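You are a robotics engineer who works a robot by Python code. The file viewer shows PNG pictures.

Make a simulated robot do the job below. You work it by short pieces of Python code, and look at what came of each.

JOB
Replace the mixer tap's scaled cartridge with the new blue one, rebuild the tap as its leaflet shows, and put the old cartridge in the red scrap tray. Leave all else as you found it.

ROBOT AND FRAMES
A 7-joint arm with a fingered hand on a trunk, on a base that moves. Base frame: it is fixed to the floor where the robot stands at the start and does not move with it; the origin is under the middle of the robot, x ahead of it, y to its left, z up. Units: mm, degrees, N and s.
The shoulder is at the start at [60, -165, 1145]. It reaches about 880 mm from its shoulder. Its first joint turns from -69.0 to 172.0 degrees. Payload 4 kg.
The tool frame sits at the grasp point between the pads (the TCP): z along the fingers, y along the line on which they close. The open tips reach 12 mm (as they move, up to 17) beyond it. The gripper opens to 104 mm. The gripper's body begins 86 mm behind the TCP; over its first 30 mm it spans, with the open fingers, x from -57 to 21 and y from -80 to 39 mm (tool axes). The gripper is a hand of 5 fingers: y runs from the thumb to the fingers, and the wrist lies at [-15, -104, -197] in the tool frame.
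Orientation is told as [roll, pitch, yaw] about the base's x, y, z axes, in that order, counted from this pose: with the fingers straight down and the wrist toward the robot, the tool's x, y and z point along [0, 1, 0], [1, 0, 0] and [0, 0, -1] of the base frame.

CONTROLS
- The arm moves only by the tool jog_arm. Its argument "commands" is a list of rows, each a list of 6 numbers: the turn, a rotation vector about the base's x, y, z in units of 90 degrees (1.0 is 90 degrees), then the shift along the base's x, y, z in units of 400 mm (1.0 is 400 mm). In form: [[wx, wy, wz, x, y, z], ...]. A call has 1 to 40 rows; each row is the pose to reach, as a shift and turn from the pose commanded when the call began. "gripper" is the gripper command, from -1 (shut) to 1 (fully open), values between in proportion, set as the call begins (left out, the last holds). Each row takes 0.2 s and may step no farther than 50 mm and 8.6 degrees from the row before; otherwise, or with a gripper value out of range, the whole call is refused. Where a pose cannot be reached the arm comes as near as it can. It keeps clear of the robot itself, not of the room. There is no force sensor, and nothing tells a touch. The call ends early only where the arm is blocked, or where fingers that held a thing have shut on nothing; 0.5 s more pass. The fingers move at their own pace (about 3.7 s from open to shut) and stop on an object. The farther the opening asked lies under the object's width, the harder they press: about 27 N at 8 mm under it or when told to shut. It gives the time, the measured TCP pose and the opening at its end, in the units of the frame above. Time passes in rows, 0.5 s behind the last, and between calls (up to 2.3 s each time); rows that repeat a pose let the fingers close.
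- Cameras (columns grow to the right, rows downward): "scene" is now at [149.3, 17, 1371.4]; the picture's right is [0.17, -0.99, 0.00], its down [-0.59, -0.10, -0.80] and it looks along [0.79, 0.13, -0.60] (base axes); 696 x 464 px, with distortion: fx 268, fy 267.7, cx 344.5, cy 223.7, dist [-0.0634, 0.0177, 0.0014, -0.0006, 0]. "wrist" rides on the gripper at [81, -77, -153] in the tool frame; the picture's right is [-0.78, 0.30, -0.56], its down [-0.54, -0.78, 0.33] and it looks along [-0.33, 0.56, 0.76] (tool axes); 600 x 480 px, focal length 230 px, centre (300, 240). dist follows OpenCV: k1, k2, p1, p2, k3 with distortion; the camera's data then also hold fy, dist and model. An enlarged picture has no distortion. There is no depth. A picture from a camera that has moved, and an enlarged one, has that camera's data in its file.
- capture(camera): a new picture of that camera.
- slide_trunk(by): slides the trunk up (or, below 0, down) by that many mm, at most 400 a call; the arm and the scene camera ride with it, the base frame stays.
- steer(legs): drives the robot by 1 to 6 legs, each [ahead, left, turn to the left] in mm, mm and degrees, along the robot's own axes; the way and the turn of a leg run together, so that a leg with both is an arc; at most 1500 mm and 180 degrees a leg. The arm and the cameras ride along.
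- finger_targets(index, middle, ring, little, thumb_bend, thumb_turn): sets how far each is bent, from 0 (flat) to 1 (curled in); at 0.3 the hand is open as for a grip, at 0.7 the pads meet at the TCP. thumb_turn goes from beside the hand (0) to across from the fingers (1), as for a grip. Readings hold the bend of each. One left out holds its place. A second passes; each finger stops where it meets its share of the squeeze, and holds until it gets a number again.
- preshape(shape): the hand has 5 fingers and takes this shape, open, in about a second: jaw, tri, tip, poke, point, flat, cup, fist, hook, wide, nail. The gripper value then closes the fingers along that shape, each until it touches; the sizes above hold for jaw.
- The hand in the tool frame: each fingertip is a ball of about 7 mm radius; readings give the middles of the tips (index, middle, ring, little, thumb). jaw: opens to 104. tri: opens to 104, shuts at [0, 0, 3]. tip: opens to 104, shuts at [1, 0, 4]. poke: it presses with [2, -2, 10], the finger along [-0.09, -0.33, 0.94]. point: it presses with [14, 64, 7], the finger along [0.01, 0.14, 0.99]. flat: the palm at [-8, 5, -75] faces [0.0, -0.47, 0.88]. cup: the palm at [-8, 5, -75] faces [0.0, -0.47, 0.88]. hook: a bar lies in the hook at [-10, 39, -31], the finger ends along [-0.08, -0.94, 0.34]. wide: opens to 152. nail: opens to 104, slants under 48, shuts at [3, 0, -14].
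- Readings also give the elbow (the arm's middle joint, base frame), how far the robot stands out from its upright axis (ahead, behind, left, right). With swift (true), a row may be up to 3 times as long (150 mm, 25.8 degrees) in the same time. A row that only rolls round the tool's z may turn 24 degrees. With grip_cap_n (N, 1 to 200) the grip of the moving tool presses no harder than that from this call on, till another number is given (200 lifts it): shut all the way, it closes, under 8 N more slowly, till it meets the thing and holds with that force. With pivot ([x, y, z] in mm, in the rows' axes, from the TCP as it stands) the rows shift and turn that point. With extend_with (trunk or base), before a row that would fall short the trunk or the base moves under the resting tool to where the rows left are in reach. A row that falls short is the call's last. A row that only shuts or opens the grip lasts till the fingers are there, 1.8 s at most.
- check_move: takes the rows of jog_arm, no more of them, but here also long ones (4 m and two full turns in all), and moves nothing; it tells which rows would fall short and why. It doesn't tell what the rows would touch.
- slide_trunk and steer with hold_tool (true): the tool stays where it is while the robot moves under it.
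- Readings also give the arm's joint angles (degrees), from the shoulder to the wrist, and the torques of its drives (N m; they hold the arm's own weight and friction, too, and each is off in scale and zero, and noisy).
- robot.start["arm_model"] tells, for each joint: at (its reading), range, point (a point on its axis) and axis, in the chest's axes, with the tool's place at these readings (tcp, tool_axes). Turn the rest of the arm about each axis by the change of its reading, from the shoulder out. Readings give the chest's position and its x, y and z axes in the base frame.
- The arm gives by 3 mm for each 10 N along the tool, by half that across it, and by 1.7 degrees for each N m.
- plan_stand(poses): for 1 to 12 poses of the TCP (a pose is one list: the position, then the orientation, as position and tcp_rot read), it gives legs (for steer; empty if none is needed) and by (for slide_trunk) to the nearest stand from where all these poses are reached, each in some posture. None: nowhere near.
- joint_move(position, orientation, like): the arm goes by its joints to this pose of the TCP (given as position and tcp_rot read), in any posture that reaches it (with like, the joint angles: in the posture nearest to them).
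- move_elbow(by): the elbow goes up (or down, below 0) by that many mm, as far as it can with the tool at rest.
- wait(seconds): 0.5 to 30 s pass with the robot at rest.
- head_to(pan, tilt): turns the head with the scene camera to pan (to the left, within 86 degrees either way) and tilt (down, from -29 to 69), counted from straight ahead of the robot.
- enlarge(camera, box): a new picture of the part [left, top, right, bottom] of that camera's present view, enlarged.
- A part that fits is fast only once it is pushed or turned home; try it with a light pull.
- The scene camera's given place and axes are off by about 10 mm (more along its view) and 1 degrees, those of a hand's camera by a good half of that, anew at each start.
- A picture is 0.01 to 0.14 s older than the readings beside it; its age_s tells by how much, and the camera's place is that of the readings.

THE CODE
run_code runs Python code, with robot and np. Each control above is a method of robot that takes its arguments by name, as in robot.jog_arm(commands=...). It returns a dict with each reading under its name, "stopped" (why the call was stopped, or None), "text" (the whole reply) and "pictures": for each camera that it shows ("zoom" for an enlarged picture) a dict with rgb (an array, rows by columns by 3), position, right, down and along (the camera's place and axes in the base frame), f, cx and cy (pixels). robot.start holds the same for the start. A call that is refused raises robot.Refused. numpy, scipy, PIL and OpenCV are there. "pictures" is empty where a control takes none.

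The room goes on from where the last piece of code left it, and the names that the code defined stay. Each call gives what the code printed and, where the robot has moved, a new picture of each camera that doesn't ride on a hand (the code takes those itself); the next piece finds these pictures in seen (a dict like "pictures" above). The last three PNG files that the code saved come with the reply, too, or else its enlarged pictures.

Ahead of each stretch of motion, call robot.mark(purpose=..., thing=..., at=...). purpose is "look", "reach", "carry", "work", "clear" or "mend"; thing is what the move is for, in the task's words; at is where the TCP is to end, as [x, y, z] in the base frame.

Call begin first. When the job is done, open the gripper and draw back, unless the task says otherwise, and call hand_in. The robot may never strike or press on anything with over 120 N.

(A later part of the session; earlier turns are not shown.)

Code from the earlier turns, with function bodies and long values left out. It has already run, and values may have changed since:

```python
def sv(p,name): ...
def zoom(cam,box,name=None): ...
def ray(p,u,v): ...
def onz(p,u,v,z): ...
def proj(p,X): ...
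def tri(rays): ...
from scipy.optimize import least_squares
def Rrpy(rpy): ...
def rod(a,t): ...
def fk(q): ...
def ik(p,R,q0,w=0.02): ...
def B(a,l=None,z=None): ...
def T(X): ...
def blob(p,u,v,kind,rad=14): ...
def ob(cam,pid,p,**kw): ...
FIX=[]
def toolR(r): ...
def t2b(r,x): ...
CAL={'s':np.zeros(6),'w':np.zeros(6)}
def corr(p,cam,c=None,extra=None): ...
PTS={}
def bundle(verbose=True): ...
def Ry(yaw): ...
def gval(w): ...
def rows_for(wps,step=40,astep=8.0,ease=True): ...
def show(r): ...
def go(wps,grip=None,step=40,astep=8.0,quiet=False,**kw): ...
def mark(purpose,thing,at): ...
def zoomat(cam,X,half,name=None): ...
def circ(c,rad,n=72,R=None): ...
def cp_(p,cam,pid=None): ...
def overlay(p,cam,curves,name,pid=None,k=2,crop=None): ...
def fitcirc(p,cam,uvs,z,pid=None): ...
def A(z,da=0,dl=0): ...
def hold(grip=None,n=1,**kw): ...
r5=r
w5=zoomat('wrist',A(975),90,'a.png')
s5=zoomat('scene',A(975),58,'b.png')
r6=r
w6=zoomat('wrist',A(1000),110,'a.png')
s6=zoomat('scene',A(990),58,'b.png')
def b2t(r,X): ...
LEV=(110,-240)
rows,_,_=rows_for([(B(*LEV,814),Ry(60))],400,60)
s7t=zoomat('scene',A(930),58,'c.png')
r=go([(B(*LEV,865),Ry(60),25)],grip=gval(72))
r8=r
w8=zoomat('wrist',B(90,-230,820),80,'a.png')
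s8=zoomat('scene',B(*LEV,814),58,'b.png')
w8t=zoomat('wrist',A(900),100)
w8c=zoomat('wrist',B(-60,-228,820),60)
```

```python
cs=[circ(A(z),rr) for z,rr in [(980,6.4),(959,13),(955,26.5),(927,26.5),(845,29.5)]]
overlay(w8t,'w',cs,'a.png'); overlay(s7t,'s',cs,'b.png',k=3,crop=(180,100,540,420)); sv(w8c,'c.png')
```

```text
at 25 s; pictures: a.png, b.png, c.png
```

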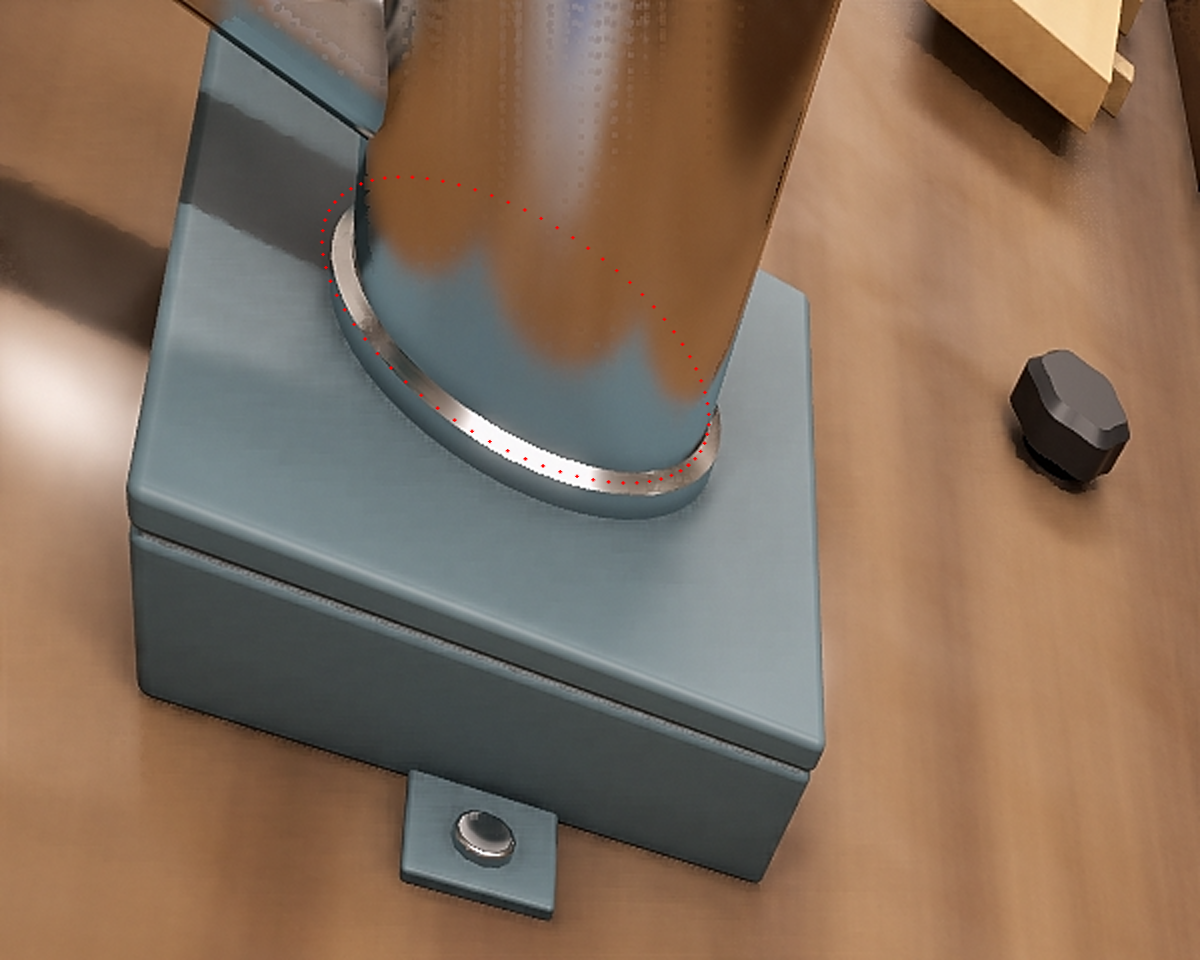

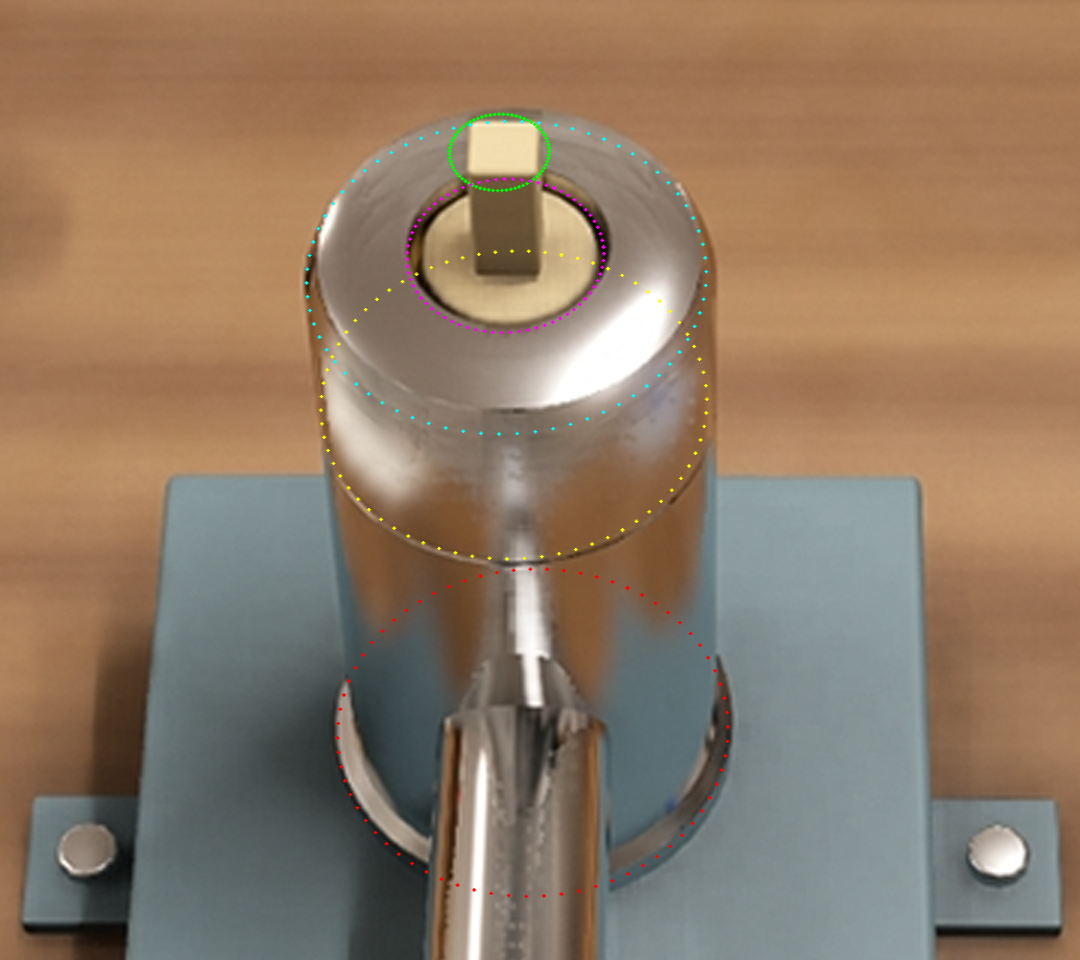

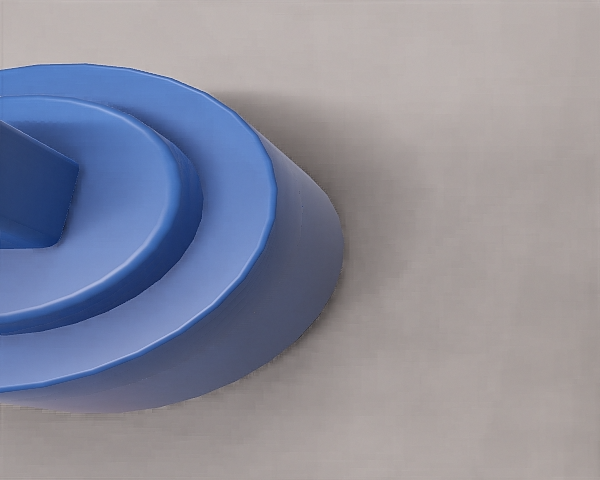

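```python
ob('w',8,w8t,scR=(242,416,1.5),BR=(411,371,3),BL=(403,147,3))
ob('s',7,s7t,scL=(209,383),scR=(512.5,384),foot=(78,309.5))
ob('w',8,w8,red2=blob(w8,380,245,'r',16),blue2=blob(w8,367,279,'b',16))
ob('s',8,s8,red2=blob(s8,335,214,'r',10),blue2=blob(s8,354,222,'b',10),scR=(28,387))
FIX.append(('s',8,s8,t2b(r8,r8['fingertips'][4]),450,201,1.0)); FIX.append(('s',8,s8,t2b(r8,r8['fingertips'][0]),270,145,1.0))
bundle()
mark('reach','chrome cap',A(949))
r=go([(B(95,-205,950),Ry(66)),(B(55,-110,1010),Ry(80)),(A(1010,2,-15),Ry(90),32),(A(990,0.7,-0.3),Ry(90),15),(A(949,0.7,-0.3),Ry(90),15)],grip=gval(72)); r9=r
w9=zoomat('wrist',A(955),100,'a.png'); s9=zoomat('scene',A(950),58,'b.png')
```

```text
cal {'s': array([ 3.51,  4.11,  1.9 ,  0.52, -0.56,  0.52]), 'w': array([ 0.07, -3.06, -8.61, -0.45, -0.59, -0.14])} 
sd [1.6  1.87 1.49 0.16 0.14 0.13 0.7  0.87 1.07 0.11 0.12 0.11]
rms 0.4316667393223058
BL [ 71.54  54.76 839.25] [0.93 1.07 1.63]
BR [ 68.93 -64.6  840.23] [0.82 0.82 1.65]
blue [ 14.09  -9.08 986.77] [0.59 0.62 1.09]
blue2 [ 103.68 -241.98  824.97] [1.47 0.79 2.3 ]
btn [-382.8    92.42  256.99] [ 4.12  2.67 16.62]
foot [ 68.25 136.36 802.65] [0.69 1.12 2.07]
lBL [-138.35  546.04  805.15] [1.82 2.68 3.99]
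lBR [-123.94  129.28  805.41] [1.62 1.41 3.05]
lTL [   9.92  549.54 1066.03] [1.72 2.81 2.16]
lTR [  26.98  134.38 1065.79] [1.38 1.42 1.74]
red [ 14.22   0.88 986.83] [0.58 0.62 1.09]
red2 [ 108.72 -233.38  825.09] [1.42 0.82 2.2 ]
scL [ 21.94  67.94 807.53] [0.84 0.86 1.92]
scR [ 20.03 -76.04 806.55] [0.68 0.62 1.39]
spout [-93.44  -2.73 894.88] [1.33 0.88 2.37]
t 28.1 stop None T [ 21.62  -4.32 948.8 ] cmd [ 21.1  -3.7 949. ] rot [ 0.1  0.1 89.8] w 72.7
   tips [[9.2, 42.6, 4.6], [-9.3, 42.7, 3.9], [0.5, -44.3, 3.3]] q [64.4, 31.8, -70.9, 88.6, 92.0, -65.2, -42.1] tq [15.99, 0.85, 7.79, 3.13, 0.46, 0.63, 0.07]
at 28 s; pictures: scene, a.png, b.png
```

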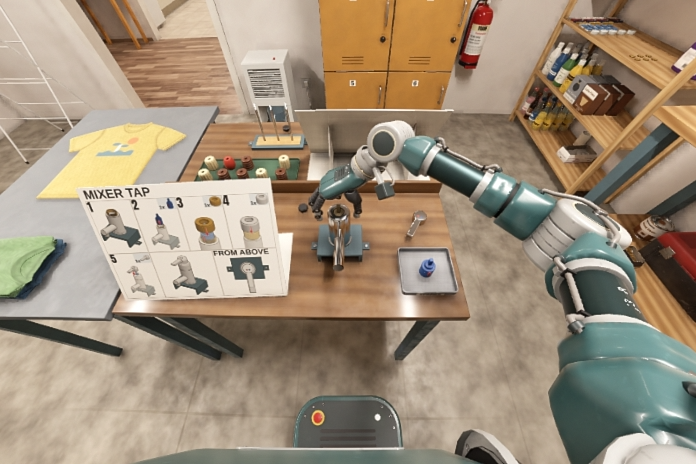

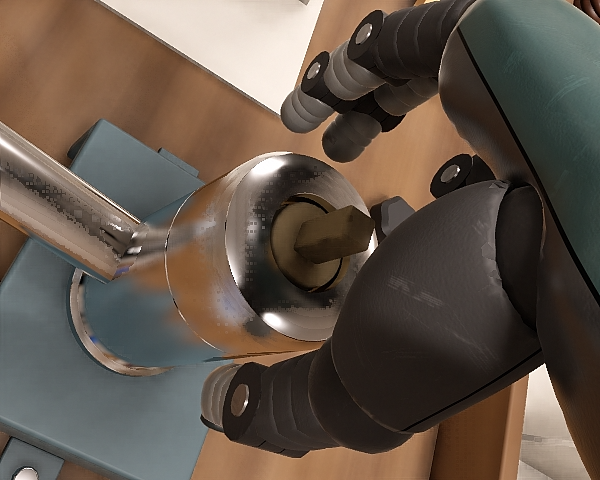

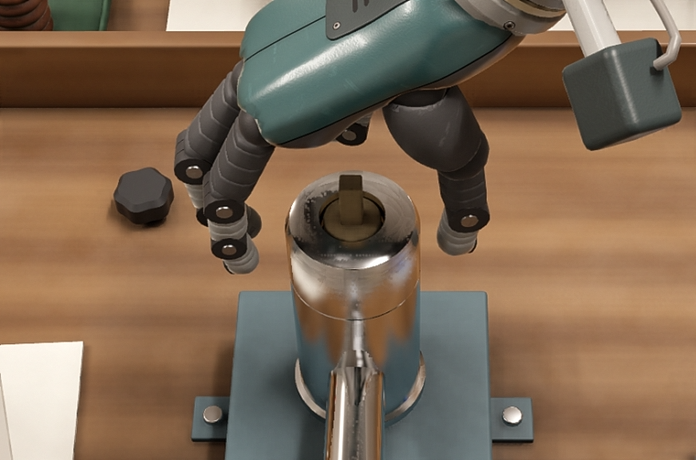

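```python
r=hold(-1); r10=r; w10=zoomat('wrist',A(955),100)
mark('work','chrome cap',A(1015))
r=go([(A(961,0.2,-0.5),Ry(90),4)]); r11=r
w11=zoomat('wrist',A(955),100,'a.png'); s11=zoomat('scene',A(950),58,'b.png')
```

```text
t 30.1 stop None T [ 20.77  -3.17 948.5 ] cmd [ 21.1  -3.7 949. ] rot [ 0.1  0.1 89.7] w 41.2
   tips [[8.7, 28.3, 3.9], [-9.3, 28.6, 3.7], [0.3, -32.8, 2.9]] q [64.4, 31.9, -70.9, 88.6, 91.9, -65.2, -42.0] tq [16.52, -0.22, 7.9, 3.7, 0.73, 0.63, 0.08]
t 31.6 stop None T [ 20.08  -2.55 961.6 ] cmd [ 20.6  -3.9 961. ] rot [ 0.1  0.  89.8] w 40.8
   tips [[8.7, 28.3, 3.9], [-9.6, 28.7, 4.7], [0.3, -32.8, 2.9]] q [65.4, 32.1, -70.3, 89.3, 92.5, -66.2, -41.2] tq [16.64, 0.71, 7.94, 2.88, 0.58, 0.52, 0.03]
at 32 s; pictures: scene, a.png, b.png
```

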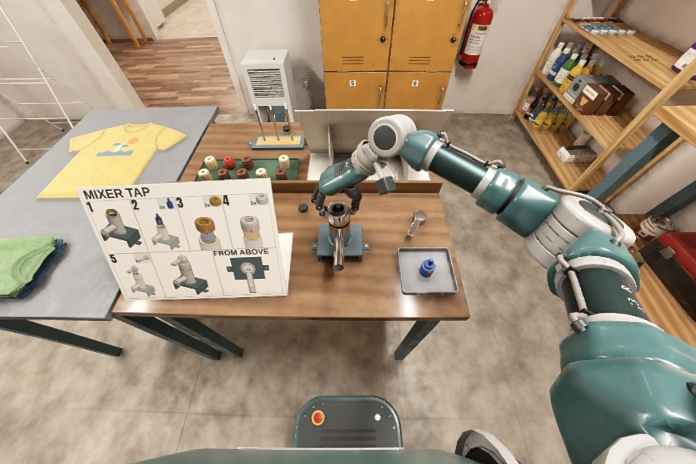

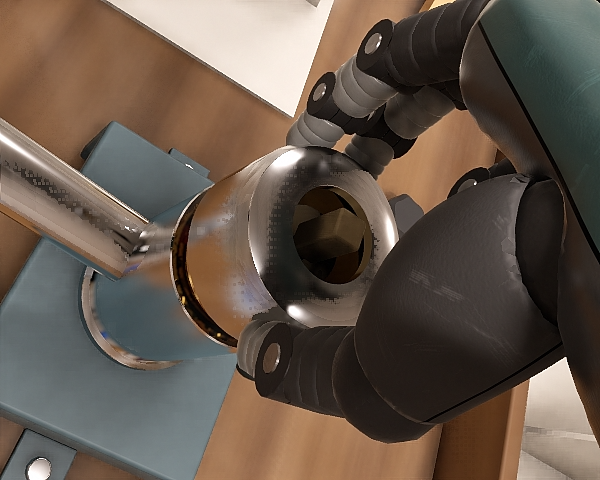

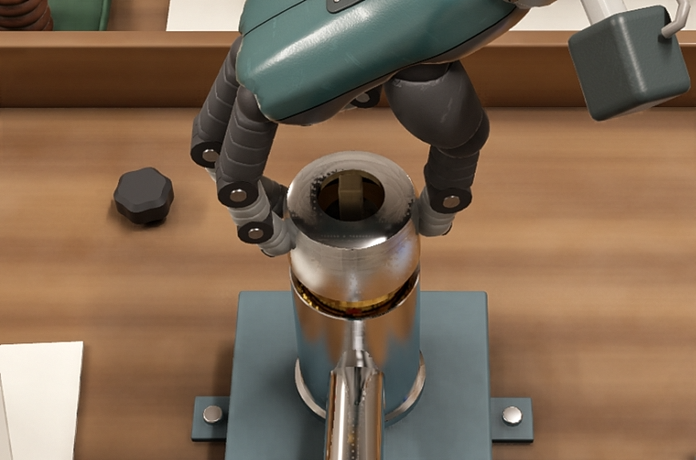

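```python
CAP=(125,-140)
mark('carry','chrome cap',B(*CAP,822))
r=go([(A(985,0.2,-0.5),Ry(90),10),(A(1018,0.2,-0.5),Ry(90),17),(B(55,-65,1018),Ry(82)),(B(110,-125,965),Ry(72)),(B(*CAP,880),Ry(70)),(B(*CAP,838),Ry(70),21),(B(*CAP,821.5),Ry(70),6)]); r12=r
w12=zoomat('wrist',B(*CAP,825),100,'a.png'); s12=zoomat('scene',A(935),58,'b.png'); wc12=robot.capture(camera='wrist')['pictures']['wrist']; sv(wc12,'c.png')
```

```text
t 35.4 stop None T [ 125.53 -140.7   823.6 ] cmd [ 125.  -140.   821.5] rot [-0.2 -0.3 70.3] w 40.8
   tips [[8.7, 28.3, 3.9], [-8.5, 28.7, 3.7], [0.3, -32.8, 2.9]] q [56.8, 30.9, -67.0, 56.2, 96.7, -55.9, -61.5] tq [15.39, 1.75, 5.66, 2.65, 0.28, 0.42, -0.03]
at 35 s; pictures: scene, a.png, b.png, c.png
```

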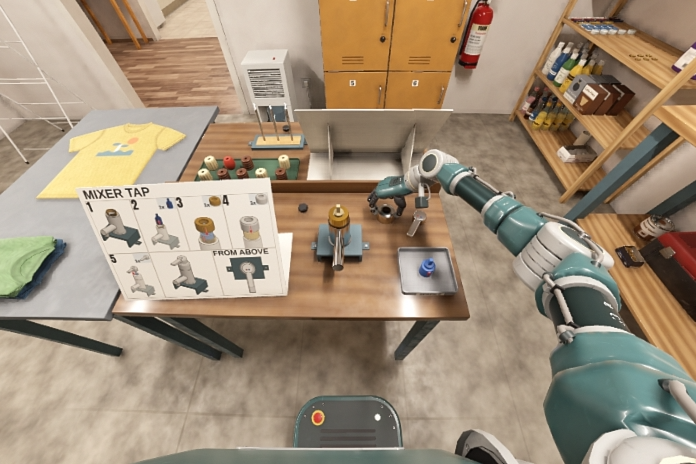

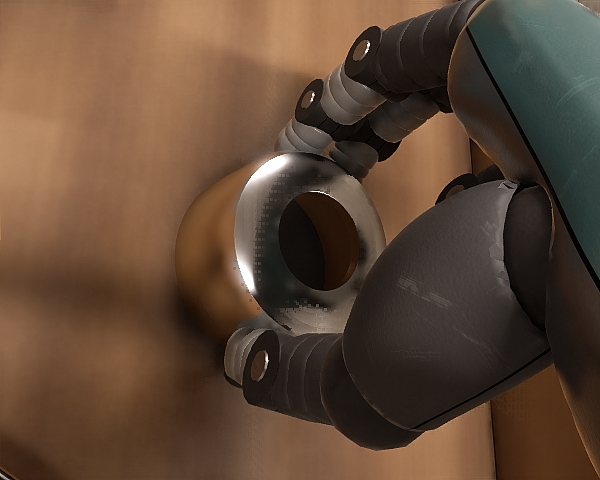

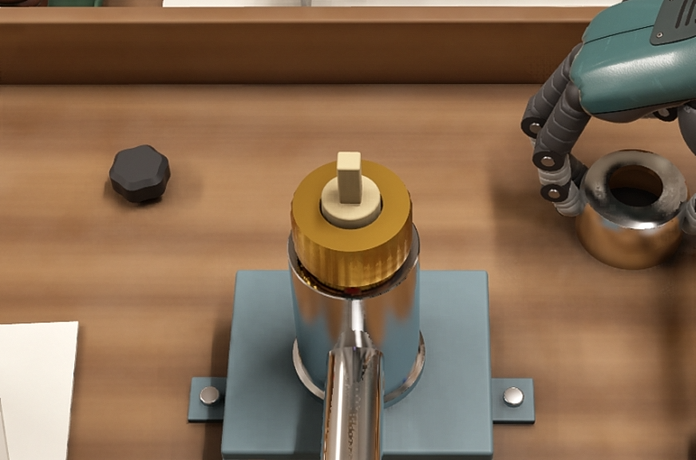

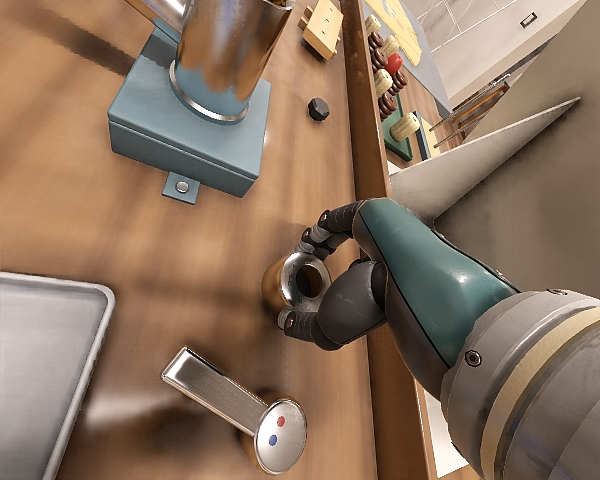

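```python
mark('clear','chrome cap',B(*CAP,900))
r=hold(gval(62),quiet=True)
r=go([(B(*CAP,860),Ry(70),20),(B(115,-135,920),Ry(70),30)],grip=gval(68)); r13=r
w13=zoomat('wrist',A(945),70,'a.png'); s13=zoomat('scene',A(935),58,'b.png'); w13c=zoomat('wrist',B(*CAP,825),70,'c.png'); w13s=zoomat('wrist',PTS['scR'],70)
```

```text
t 38.4 stop None T [ 114.48 -135.26  921.3 ] cmd [ 115. -135.  920.] rot [-0.3 -0.2 70.3] w 66.9
   tips [[8.1, 41.0, 4.2], [-8.3, 40.6, 4.3], [-0.3, -42.2, 3.0]] q [63.2, 37.8, -67.2, 71.4, 94.9, -61.1, -48.0] tq [17.08, 1.46, 7.61, 2.67, 0.58, 0.42, 0.08]
at 38 s; pictures: scene, a.png, b.png, c.png
```

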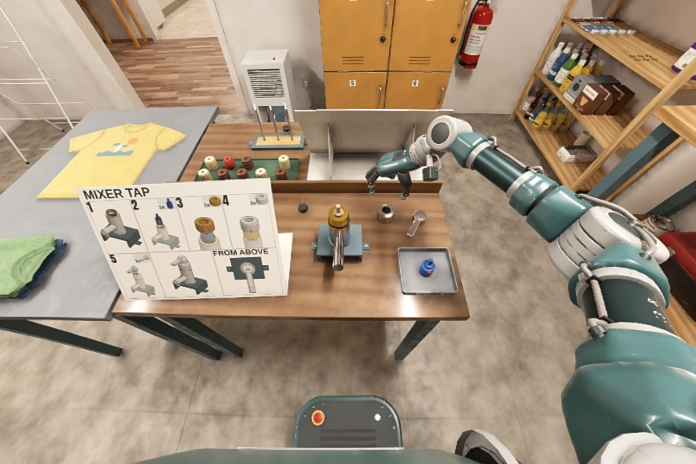

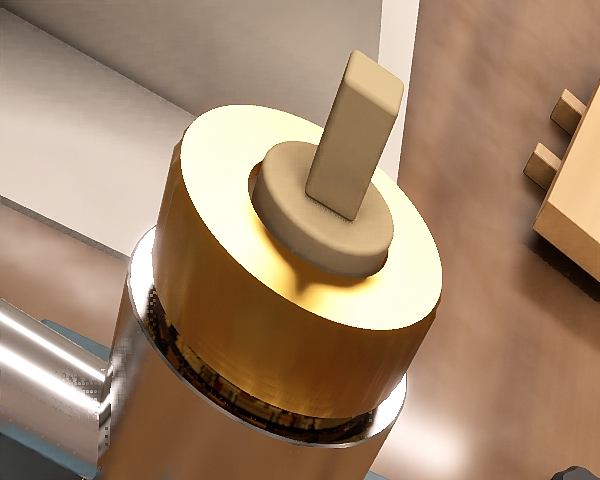

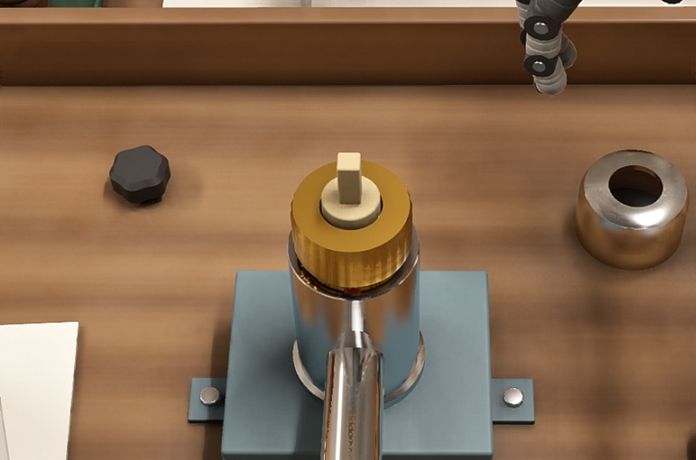

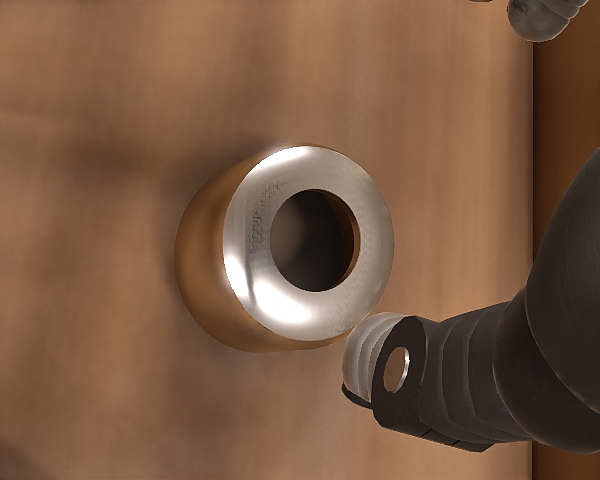

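```python
ob('w',13,w13,stem=(373,82.5,1.5)); ob('s',13,s13,stem=(349.3,161),scL=(210,396),scR=(513,397),foot=(77.5,322)); ob('w',9,w9,stem=(357.5,228.5,1.5)); ob('s',7,s7t,stem=(347.5,149.5))
print(proj(corr(w13s,'w'),PTS['scR']))
bundle()
def fit3(views,x0,fixr=None,fixz=None):
    # views: (corrected picture, pixel list); level circle (a,l,z,r)
    def f(x):
        e=[]
        for q,uvs in views:
            P=T(np.array([onz(q,u,v,x[2]) for u,v in uvs]))[:,:2]; e+=list(np.linalg.norm(P-x[:2],axis=1)-x[3])
        if fixr: e.append(30*(x[3]-fixr))
        if fixz: e.append(30*(x[2]-fixz))
        return e
    s=least_squares(f,np.array(x0,float)); return s.x,round(float(np.abs(s.fun).max()),2)
nt=fit3([(cp_(w13,'w',13),[(240,104),(195,119),(181,155),(195,208),(240,265),(320,315),(380,329),(425,317),(442,278),(428,226),(395,183),(300,117)]),(cp_(s13,'s',13),[(293,203),(410,203),(352,251),(310,172),(393,172),(310,237),(394,237)])],[20,-4,952,23]); print(nt)
x=nt[0]
cs=[circ(B(x[0],x[1],z),rr) for z,rr in [(T(PTS['stem'])[2],6.4),(959,11.5),(x[2],x[3]),(931,24),(926,27)]]
overlay(w13,'w',cs,'a.png',13); overlay(s13,'s',cs,'b.png',13,k=4,crop=(260,130,440,320)); sv(w13s,'c.png')
```

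```text
[[298.55 239.34]]
cal {'s': array([ 3.51,  3.95,  1.92,  0.51, -0.56,  0.52]), 'w': array([-0.08, -3.01, -8.61, -0.45, -0.57, -0.16])} 
sd [1.59 1.86 1.45 0.16 0.13 0.13 0.66 0.83 1.03 0.11 0.12 0.1 ]
rms 0.43372604656254227
BL [ 71.56  54.75 839.21] [0.91 1.07 1.62]
BR [ 68.99 -64.6  840.17] [0.8  0.81 1.64]
blue [ 14.1   -9.11 986.77] [0.57 0.61 1.07]
blue2 [ 103.73 -241.99  824.92] [1.42 0.78 2.26]
btn [-382.91   92.62  255.49] [ 4.11  2.65 16.53]
foot [ 68.37 136.47 802.54] [0.67 1.1  2.04]
lBL [-138.5   545.91  805.21] [1.8  2.63 3.97]
lBR [-123.92  129.23  805.39] [1.61 1.41 3.04]
lTL [   9.82  549.47 1066.05] [1.69 2.8  2.15]
lTR [  26.99  134.38 1065.78] [1.38 1.41 1.74]
red [ 14.23   0.86 986.83] [0.56 0.61 1.06]
red2 [ 108.77 -233.4   825.03] [1.37 0.81 2.16]
scL [ 21.98  67.88 807.42] [0.83 0.85 1.9 ]
scR [ 20.1  -76.03 806.49] [0.65 0.61 1.37]
spout [-93.44  -2.74 894.93] [1.33 0.87 2.36]
stem [ 22.16  -4.26 977.99] [0.62 0.71 1.06]
(array([ 22.02,  -4.38, 951.95,  23.53]), 0.59)
at 38 s; pictures: a.png, b.png, c.png
```

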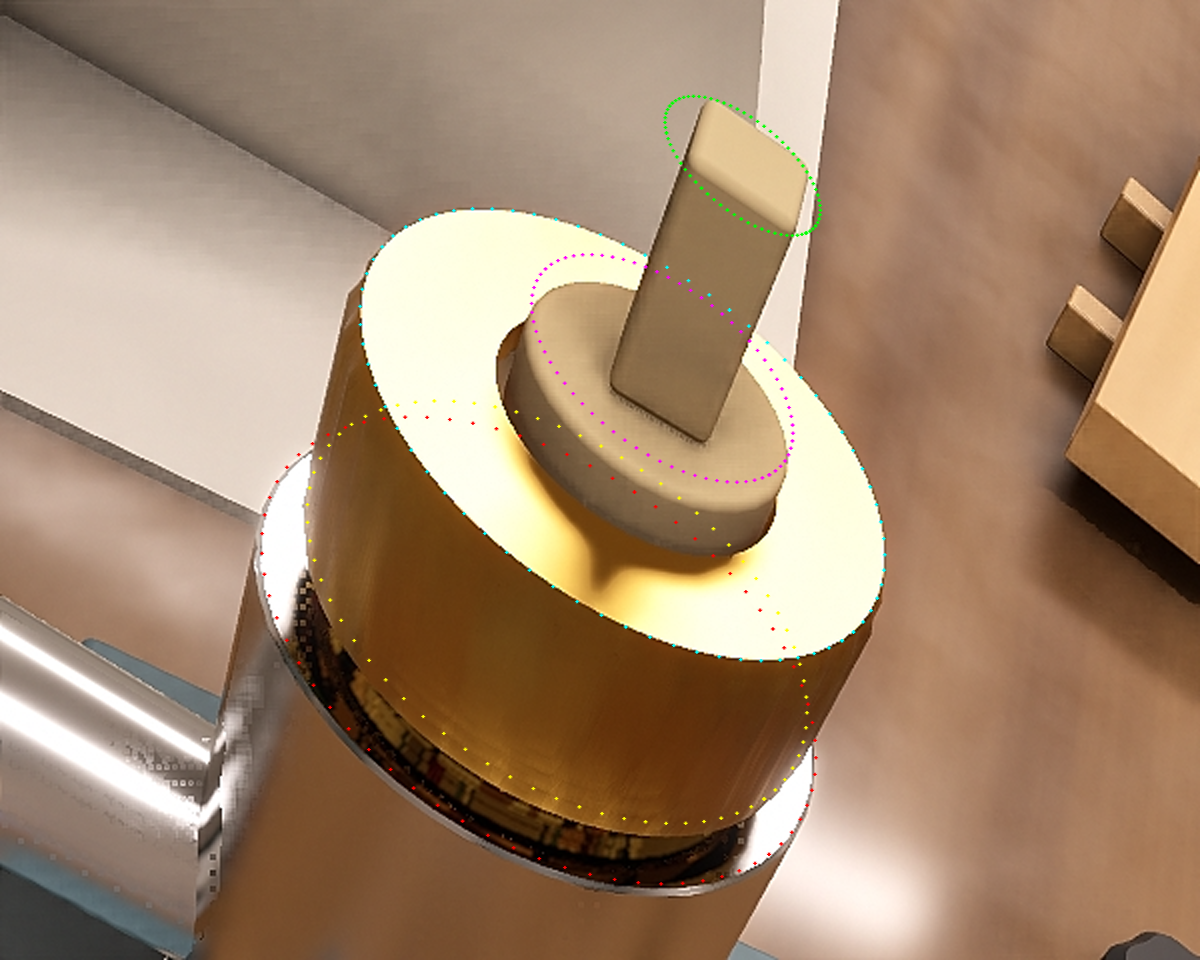

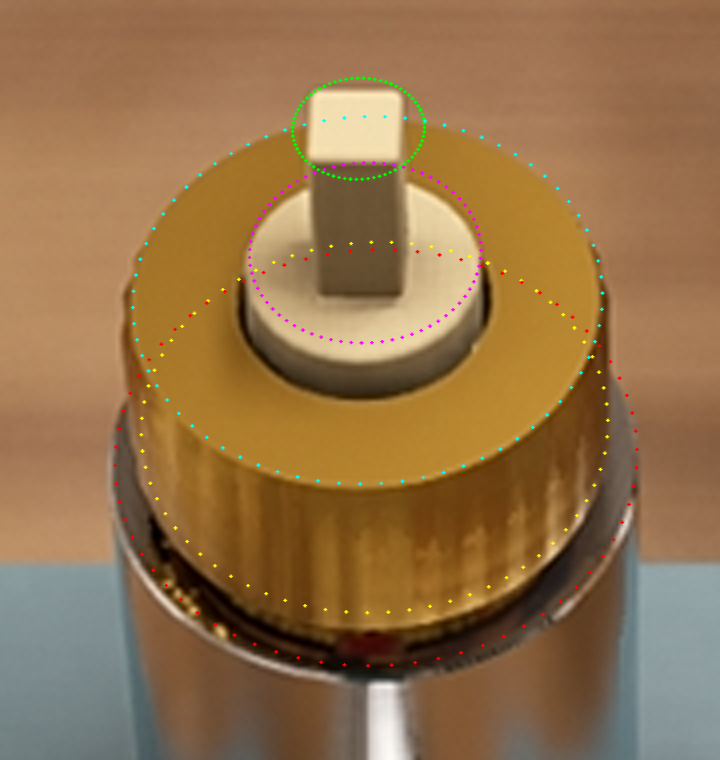

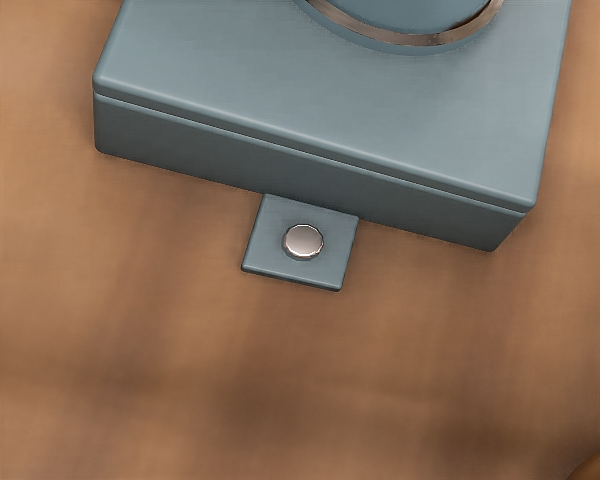

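```python
ob('w',13,w13s,scR=(303,240.5,1.5)); bundle(False); print(CAL,T(PTS['stem']),T(PTS['scR']),T(PTS['scL']))
AXIS=np.array([21.6,-4.2])
for y0,y1 in [(-15,165),(-30,185)]:
    rows,_,_=rows_for([(B(85,-100,1005),Ry(45)),(A(1010),Ry(y0)),(A(945.5),Ry(y0)),(A(946.5),Ry(y1))],100,20)
    print(robot.check_move(commands=rows)['text'])
```

```text
{'s': array([ 3.57,  4.21,  1.99,  0.54, -0.57,  0.52]), 'w': array([-0.1 , -3.09, -8.7 , -0.46, -0.57, -0.17])} [ 21.9   -4.33 978.2 ] [ 20.37 -76.06 806.22] [ 22.07  67.87 807.39]
every row is in reach
fingertips at the last pose, as now bent (base frame): [[713.0, 137.0, 942.0], [709.0, 154.0, 942.0], [752.0, 181.0, 1001.0], [750.0, 193.0, 1008.0], [792.0, 165.0, 943.0]]
would fall short: row 12 (row 12: joint 6, 7 at its end (1 is at the shoulder); short by 2.0 mm and 9.0 degrees; another posture of the arm reaches the last pose; with extend_with the robot looks for a place from which the rows are in reach)
fingertips at the last pose, as now bent (base frame): [[722.0, 125.0, 942.0], [712.0, 139.0, 942.0], [743.0, 179.0, 1001.0], [737.0, 190.0, 1008.0], [786.0, 178.0, 943.0]]
at 38 s; pictures: scene
```

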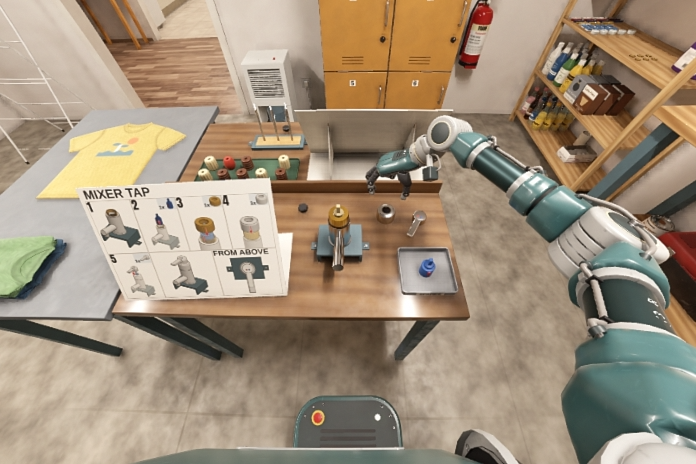

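```python
mark('reach','brass nut',A(945.5))
r=go([(B(90,-105,995),Ry(45)),(B(40,-30,1012),Ry(5)),(A(995),Ry(-15)),(A(945.5),Ry(-15),15)],grip=gval(66)); r14=r
w14=zoomat('wrist',A(945),100,'a.png'); s14=zoomat('scene',A(935),58,'b.png'); wc14=robot.capture(camera='wrist')['pictures']['wrist']; sv(wc14,'c.png')
print(proj(corr(w14,'w'),[PTS['stem'],PTS['scL']]))
```

```text
t 42.0 stop None T [ 22.07  -4.12 944.7 ] cmd [ 21.6  -4.2 945.5] rot [  0.1  -0.1 -14.9] w 65.9
   tips [[8.1, 39.1, 4.2], [-8.3, 40.2, 3.7], [-0.4, -41.3, 2.9]] q [63.3, 23.3, -78.9, 106.6, 28.9, -97.8, 89.5] tq [14.71, -0.31, 7.17, 3.2, -0.86, 0.09, 0.07]
[[375.29 213.82]
 [-50.16 261.17]]
at 42 s; pictures: scene, a.png, b.png, c.png
```

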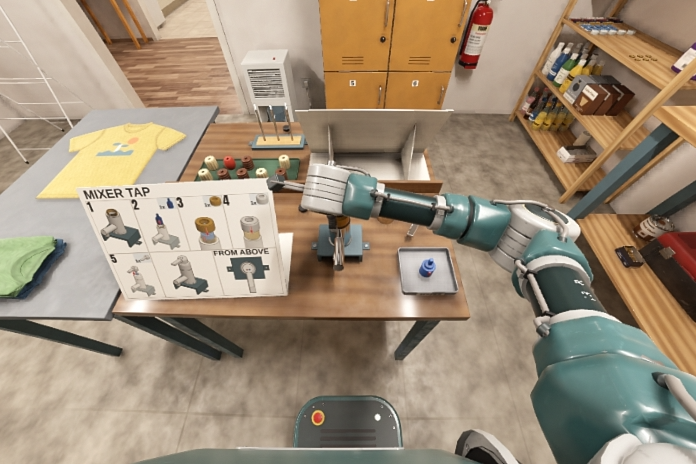

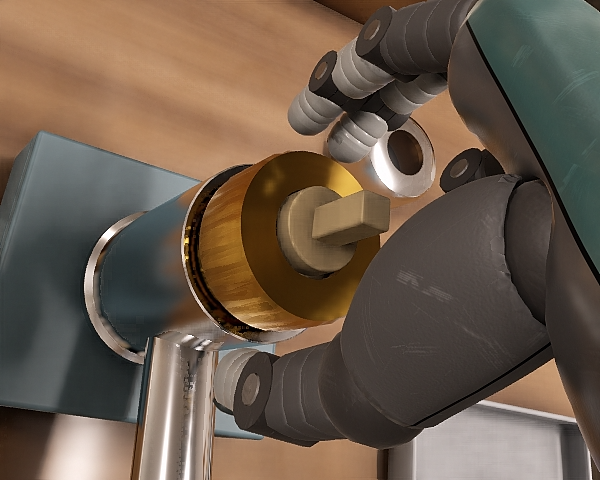

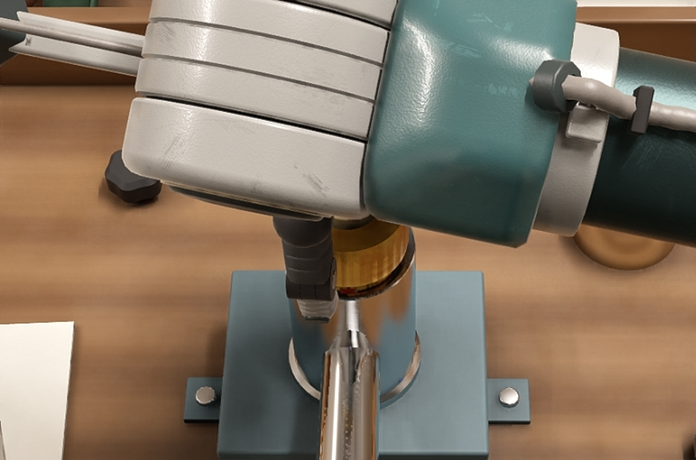

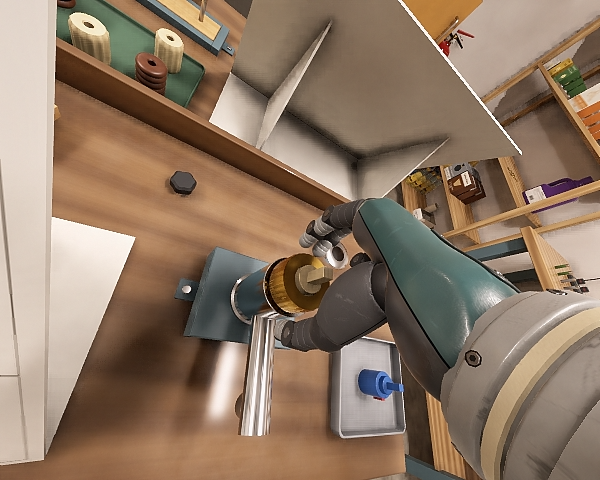

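```python
w14s=zoomat('wrist',PTS['scL'],70); w14c=zoomat('wrist',B(-60,-228,830),50,'c.png')
ob('w',14,w14,stem=(376,212.5,1.5))
def turn(y0,y1,z0,z1,astep=8.0,grip=None,da=0,dl=0,**kw):
    n=int(np.ceil(abs(y1-y0)/astep))
    return go([(A(z0+(z1-z0)*k/n,da,dl),Ry(y0+(y1-y0)*k/n)) for k in range(1,n+1)],astep=astep+0.01,grip=grip,**kw)
r=hold(-1); r15=r; w15=zoomat('wrist',A(945),70,'a.png')
mark('work','brass nut',A(946.5))
r=turn(-15,165,945.5,946.5); r16=r
w16=zoomat('wrist',A(945),70,'b.png'); s16=zoomat('scene',A(935),58); wc16=robot.capture(camera='wrist')['pictures']['wrist']
```

```text
t 43.8 stop None T [ 22.18  -3.72 944.6 ] cmd [ 21.6  -4.2 945.5] rot [  0.2  -0.1 -14.9] w 38.4
   tips [[7.9, 27.0, 4.2], [-9.4, 26.2, 4.4], [0.3, -29.5, 2.2]] q [63.3, 23.3, -78.9, 106.6, 29.0, -97.8, 89.5] tq [15.27, -0.72, 7.25, 3.21, -0.51, -0.11, 0.0]
t 48.9 stop None T [ 20.91  -6.22 946.  ] cmd [ 21.6  -4.2 946.5] rot [  -0.2   -0.4 -195.1] w 35.7
   tips [[8.4, 26.4, 4.4], [-9.4, 26.2, 4.4], [0.6, -29.3, 3.3]] q [76.1, 9.6, -83.2, 53.2, 108.5, -104.4, -118.7] tq [20.48, -3.61, 7.31, 2.03, 1.18, 0.56, -0.14]
at 49 s; pictures: scene, c.png, a.png, b.png
```

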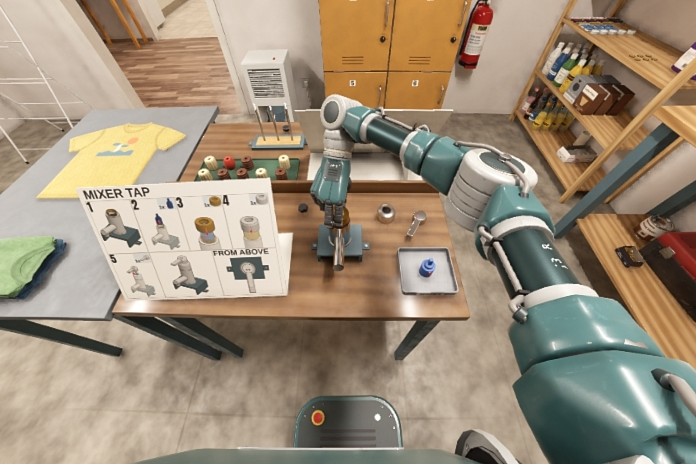

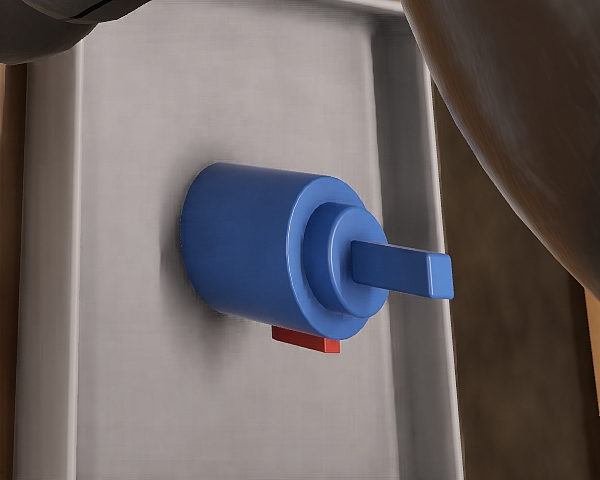

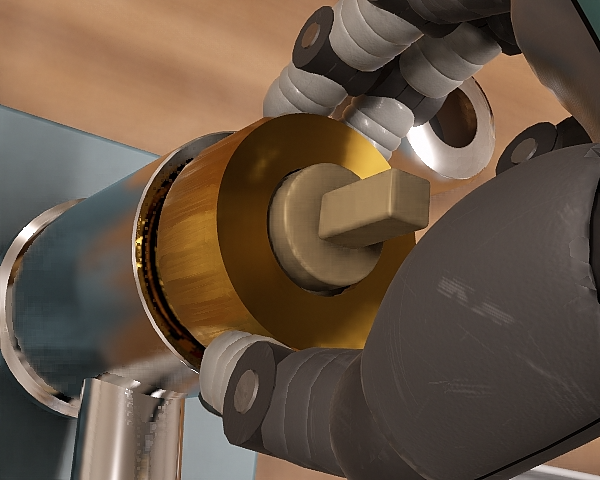

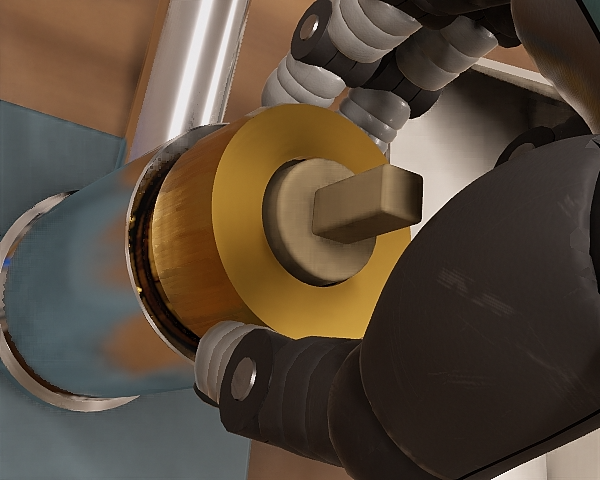

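```python
ob('w',15,w15,stem=(410.5,198.5,2)); ob('w',16,w16,stem=(403,194,2))
bundle(False); print(CAL,T(PTS['stem']))
p15=[(300,113),(262,123),(230,157),(217,210),(228,272),(262,326),(345,124),(380,155)]
p16=[(297,103),(258,113),(226,147),(211,203),(222,265),(258,320),(340,113),(378,146)]
print(fit3([(cp_(w15,'w',15),p15)],[20,-4,952,23.5],fixr=23.5)); print(fit3([(cp_(w16,'w',16),p16)],[20,-4,952,23.5],fixr=23.5))
st=T(PTS['stem'])
for w,pid,z,n in [(w15,15,952,'a.png'),(w16,16,953.5,'b.png')]:
    overlay(w,'w',[circ(B(st[0],st[1],zz),rr) for zz,rr in [(st[2],6.4),(957,11.5),(z,23.5),(z,12.7),(925.5,27)]],n,pid)
sv(s16,'c.png')
```

```text
{'s': array([ 4.47,  4.03,  1.68,  0.52, -0.6 ,  0.52]), 'w': array([ 0.07, -2.14, -9.35, -0.4 , -0.58, -0.15])} [ 21.67  -4.98 978.5 ]
(array([ 22.15,  -5.43, 950.63,  23.5 ]), 0.22)
(array([ 21.66,  -6.81, 955.4 ,  23.5 ]), 0.15)
at 49 s; pictures: a.png, b.png, c.png
```

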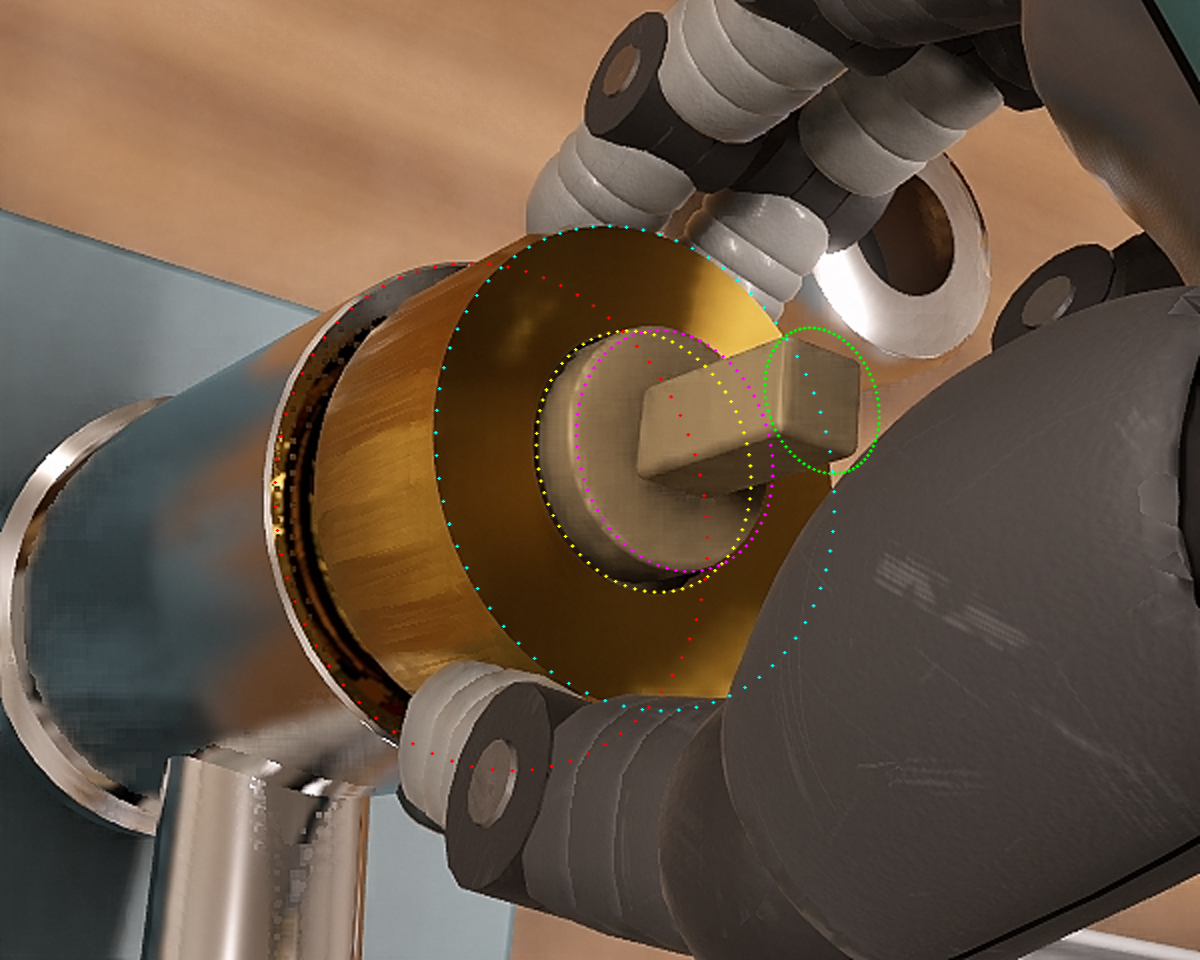

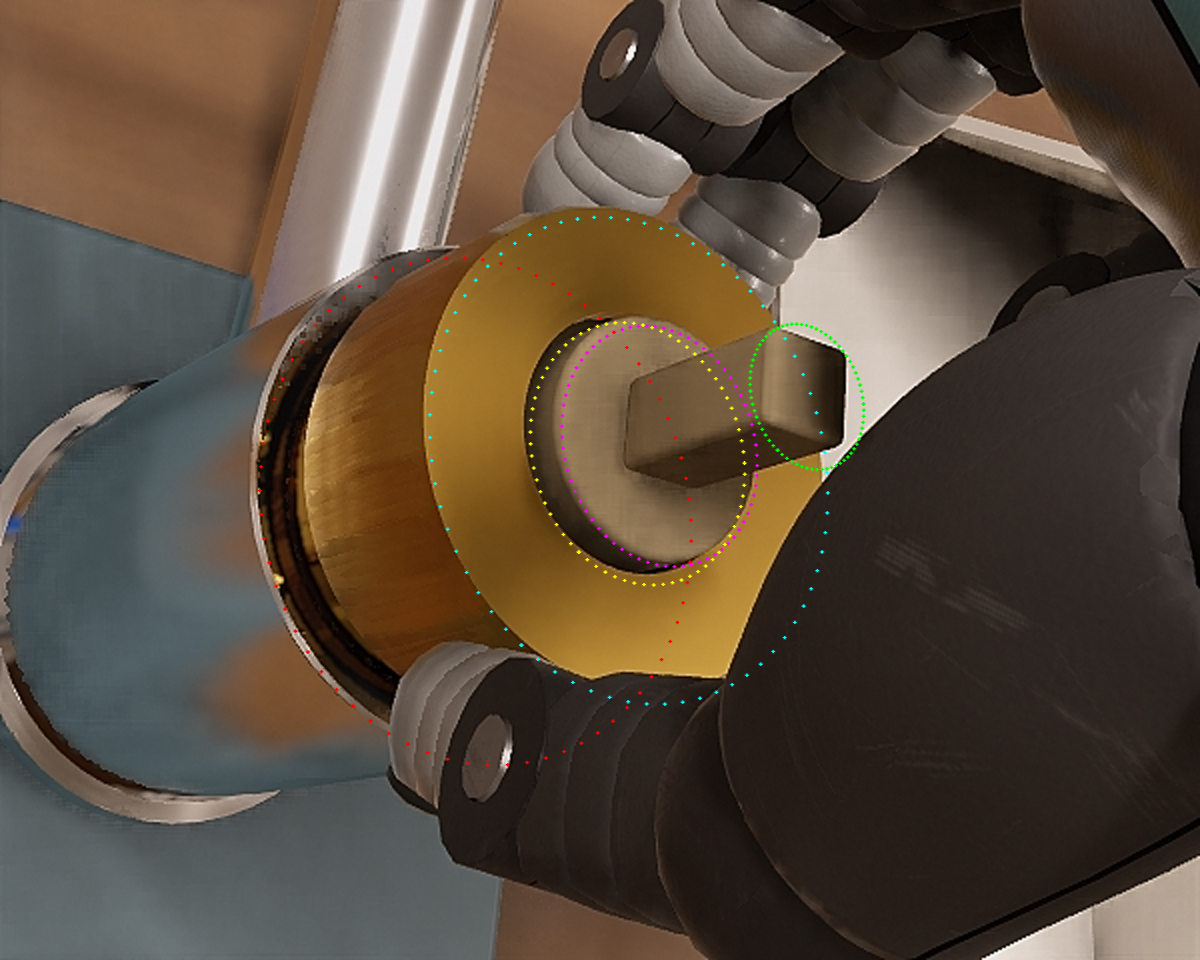

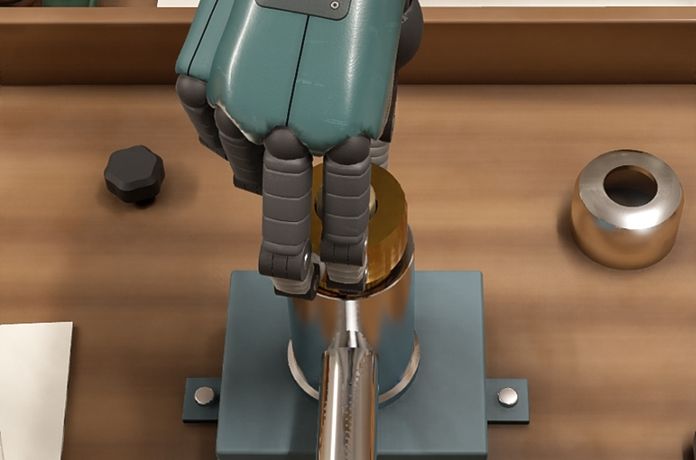

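```python
AXIS=np.array([21.7,-4.9]); OFF=np.array([-0.8,-0.3,0])
def N(z,y): return A(z)-Ry(y)@OFF
def turn(y0,y1,z0,z1,astep=8.0,grip=None,zf=None,**kw):
    n=int(np.ceil(abs(y1-y0)/astep))
    return go([(N(z0+(z1-z0)*k/n+(zf(k/n) if zf else 0),y0+(y1-y0)*k/n),Ry(y0+(y1-y0)*k/n)) for k in range(1,n+1)],astep=astep+0.01,grip=grip,**kw)
r=hold(gval(62)); r17=r; w17=zoomat('wrist',A(945),70)
r=turn(165,-15,946.5,947,astep=15); r18=r
r=hold(-1); r18=r; w18=zoomat('wrist',A(945),70,'a.png')
r=turn(-15,165,947,948.5,zf=lambda s:2.5*s**2); r19=r
w19=zoomat('wrist',A(945),70,'b.png'); s19=zoomat('scene',A(935),58,'c.png')
```

```text
t 50.7 stop None T [ 22.15  -3.36 946.4 ] cmd [ 21.6  -4.2 946.5] rot [   0.1   -0.3 -195.3] w 63.1
   tips [[7.4, 37.4, 3.5], [-9.3, 37.9, 4.4], [0.5, -38.5, 3.3]] q [76.1, 9.4, -83.1, 53.0, 108.3, -104.6, -118.6] tq [18.6, -1.3, 6.04, 1.98, 0.7, -0.35, 0.06]
t 53.6 stop None T [ 21.04  -3.09 947.4 ] cmd [ 22.2  -4.2 947. ] rot [  0.3  -0.1 -15.1] w 63.1
   tips [[7.4, 37.4, 3.5], [-9.3, 37.9, 4.4], [0.5, -38.5, 3.3]] q [66.5, 23.8, -82.3, 106.7, 31.5, -96.5, 92.3] tq [15.73, -0.5, 7.02, 2.36, -0.71, -0.11, 0.0]
t 55.4 stop None T [ 21.08  -3.22 947.1 ] cmd [ 22.2  -4.2 947. ] rot [  0.   0. -15.] w 36.8
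   tips [[9.9, 27.0, 3.9], [-8.9, 28.5, 4.6], [1.0, -26.8, 3.5]] q [66.6, 23.7, -82.3, 106.6, 31.6, -96.6, 92.1] tq [15.19, -0.49, 7.41, 2.81, -0.7, -0.14, 0.03]
t 60.4 stop None T [ 21.42  -5.7  948.8 ] cmd [ 21.2  -5.6 951. ] rot [  -0.1   -0.4 -195.2] w 34.9
   tips [[8.8, 26.3, 2.9], [-7.7, 27.3, 3.9], [1.9, -28.3, 3.0]] q [77.0, 10.0, -84.8, 53.8, 110.1, -103.8, -118.6] tq [22.51, -1.67, 8.43, 2.04, 1.59, -0.21, -0.04]
at 60 s; pictures: scene, a.png, b.png, c.png
```

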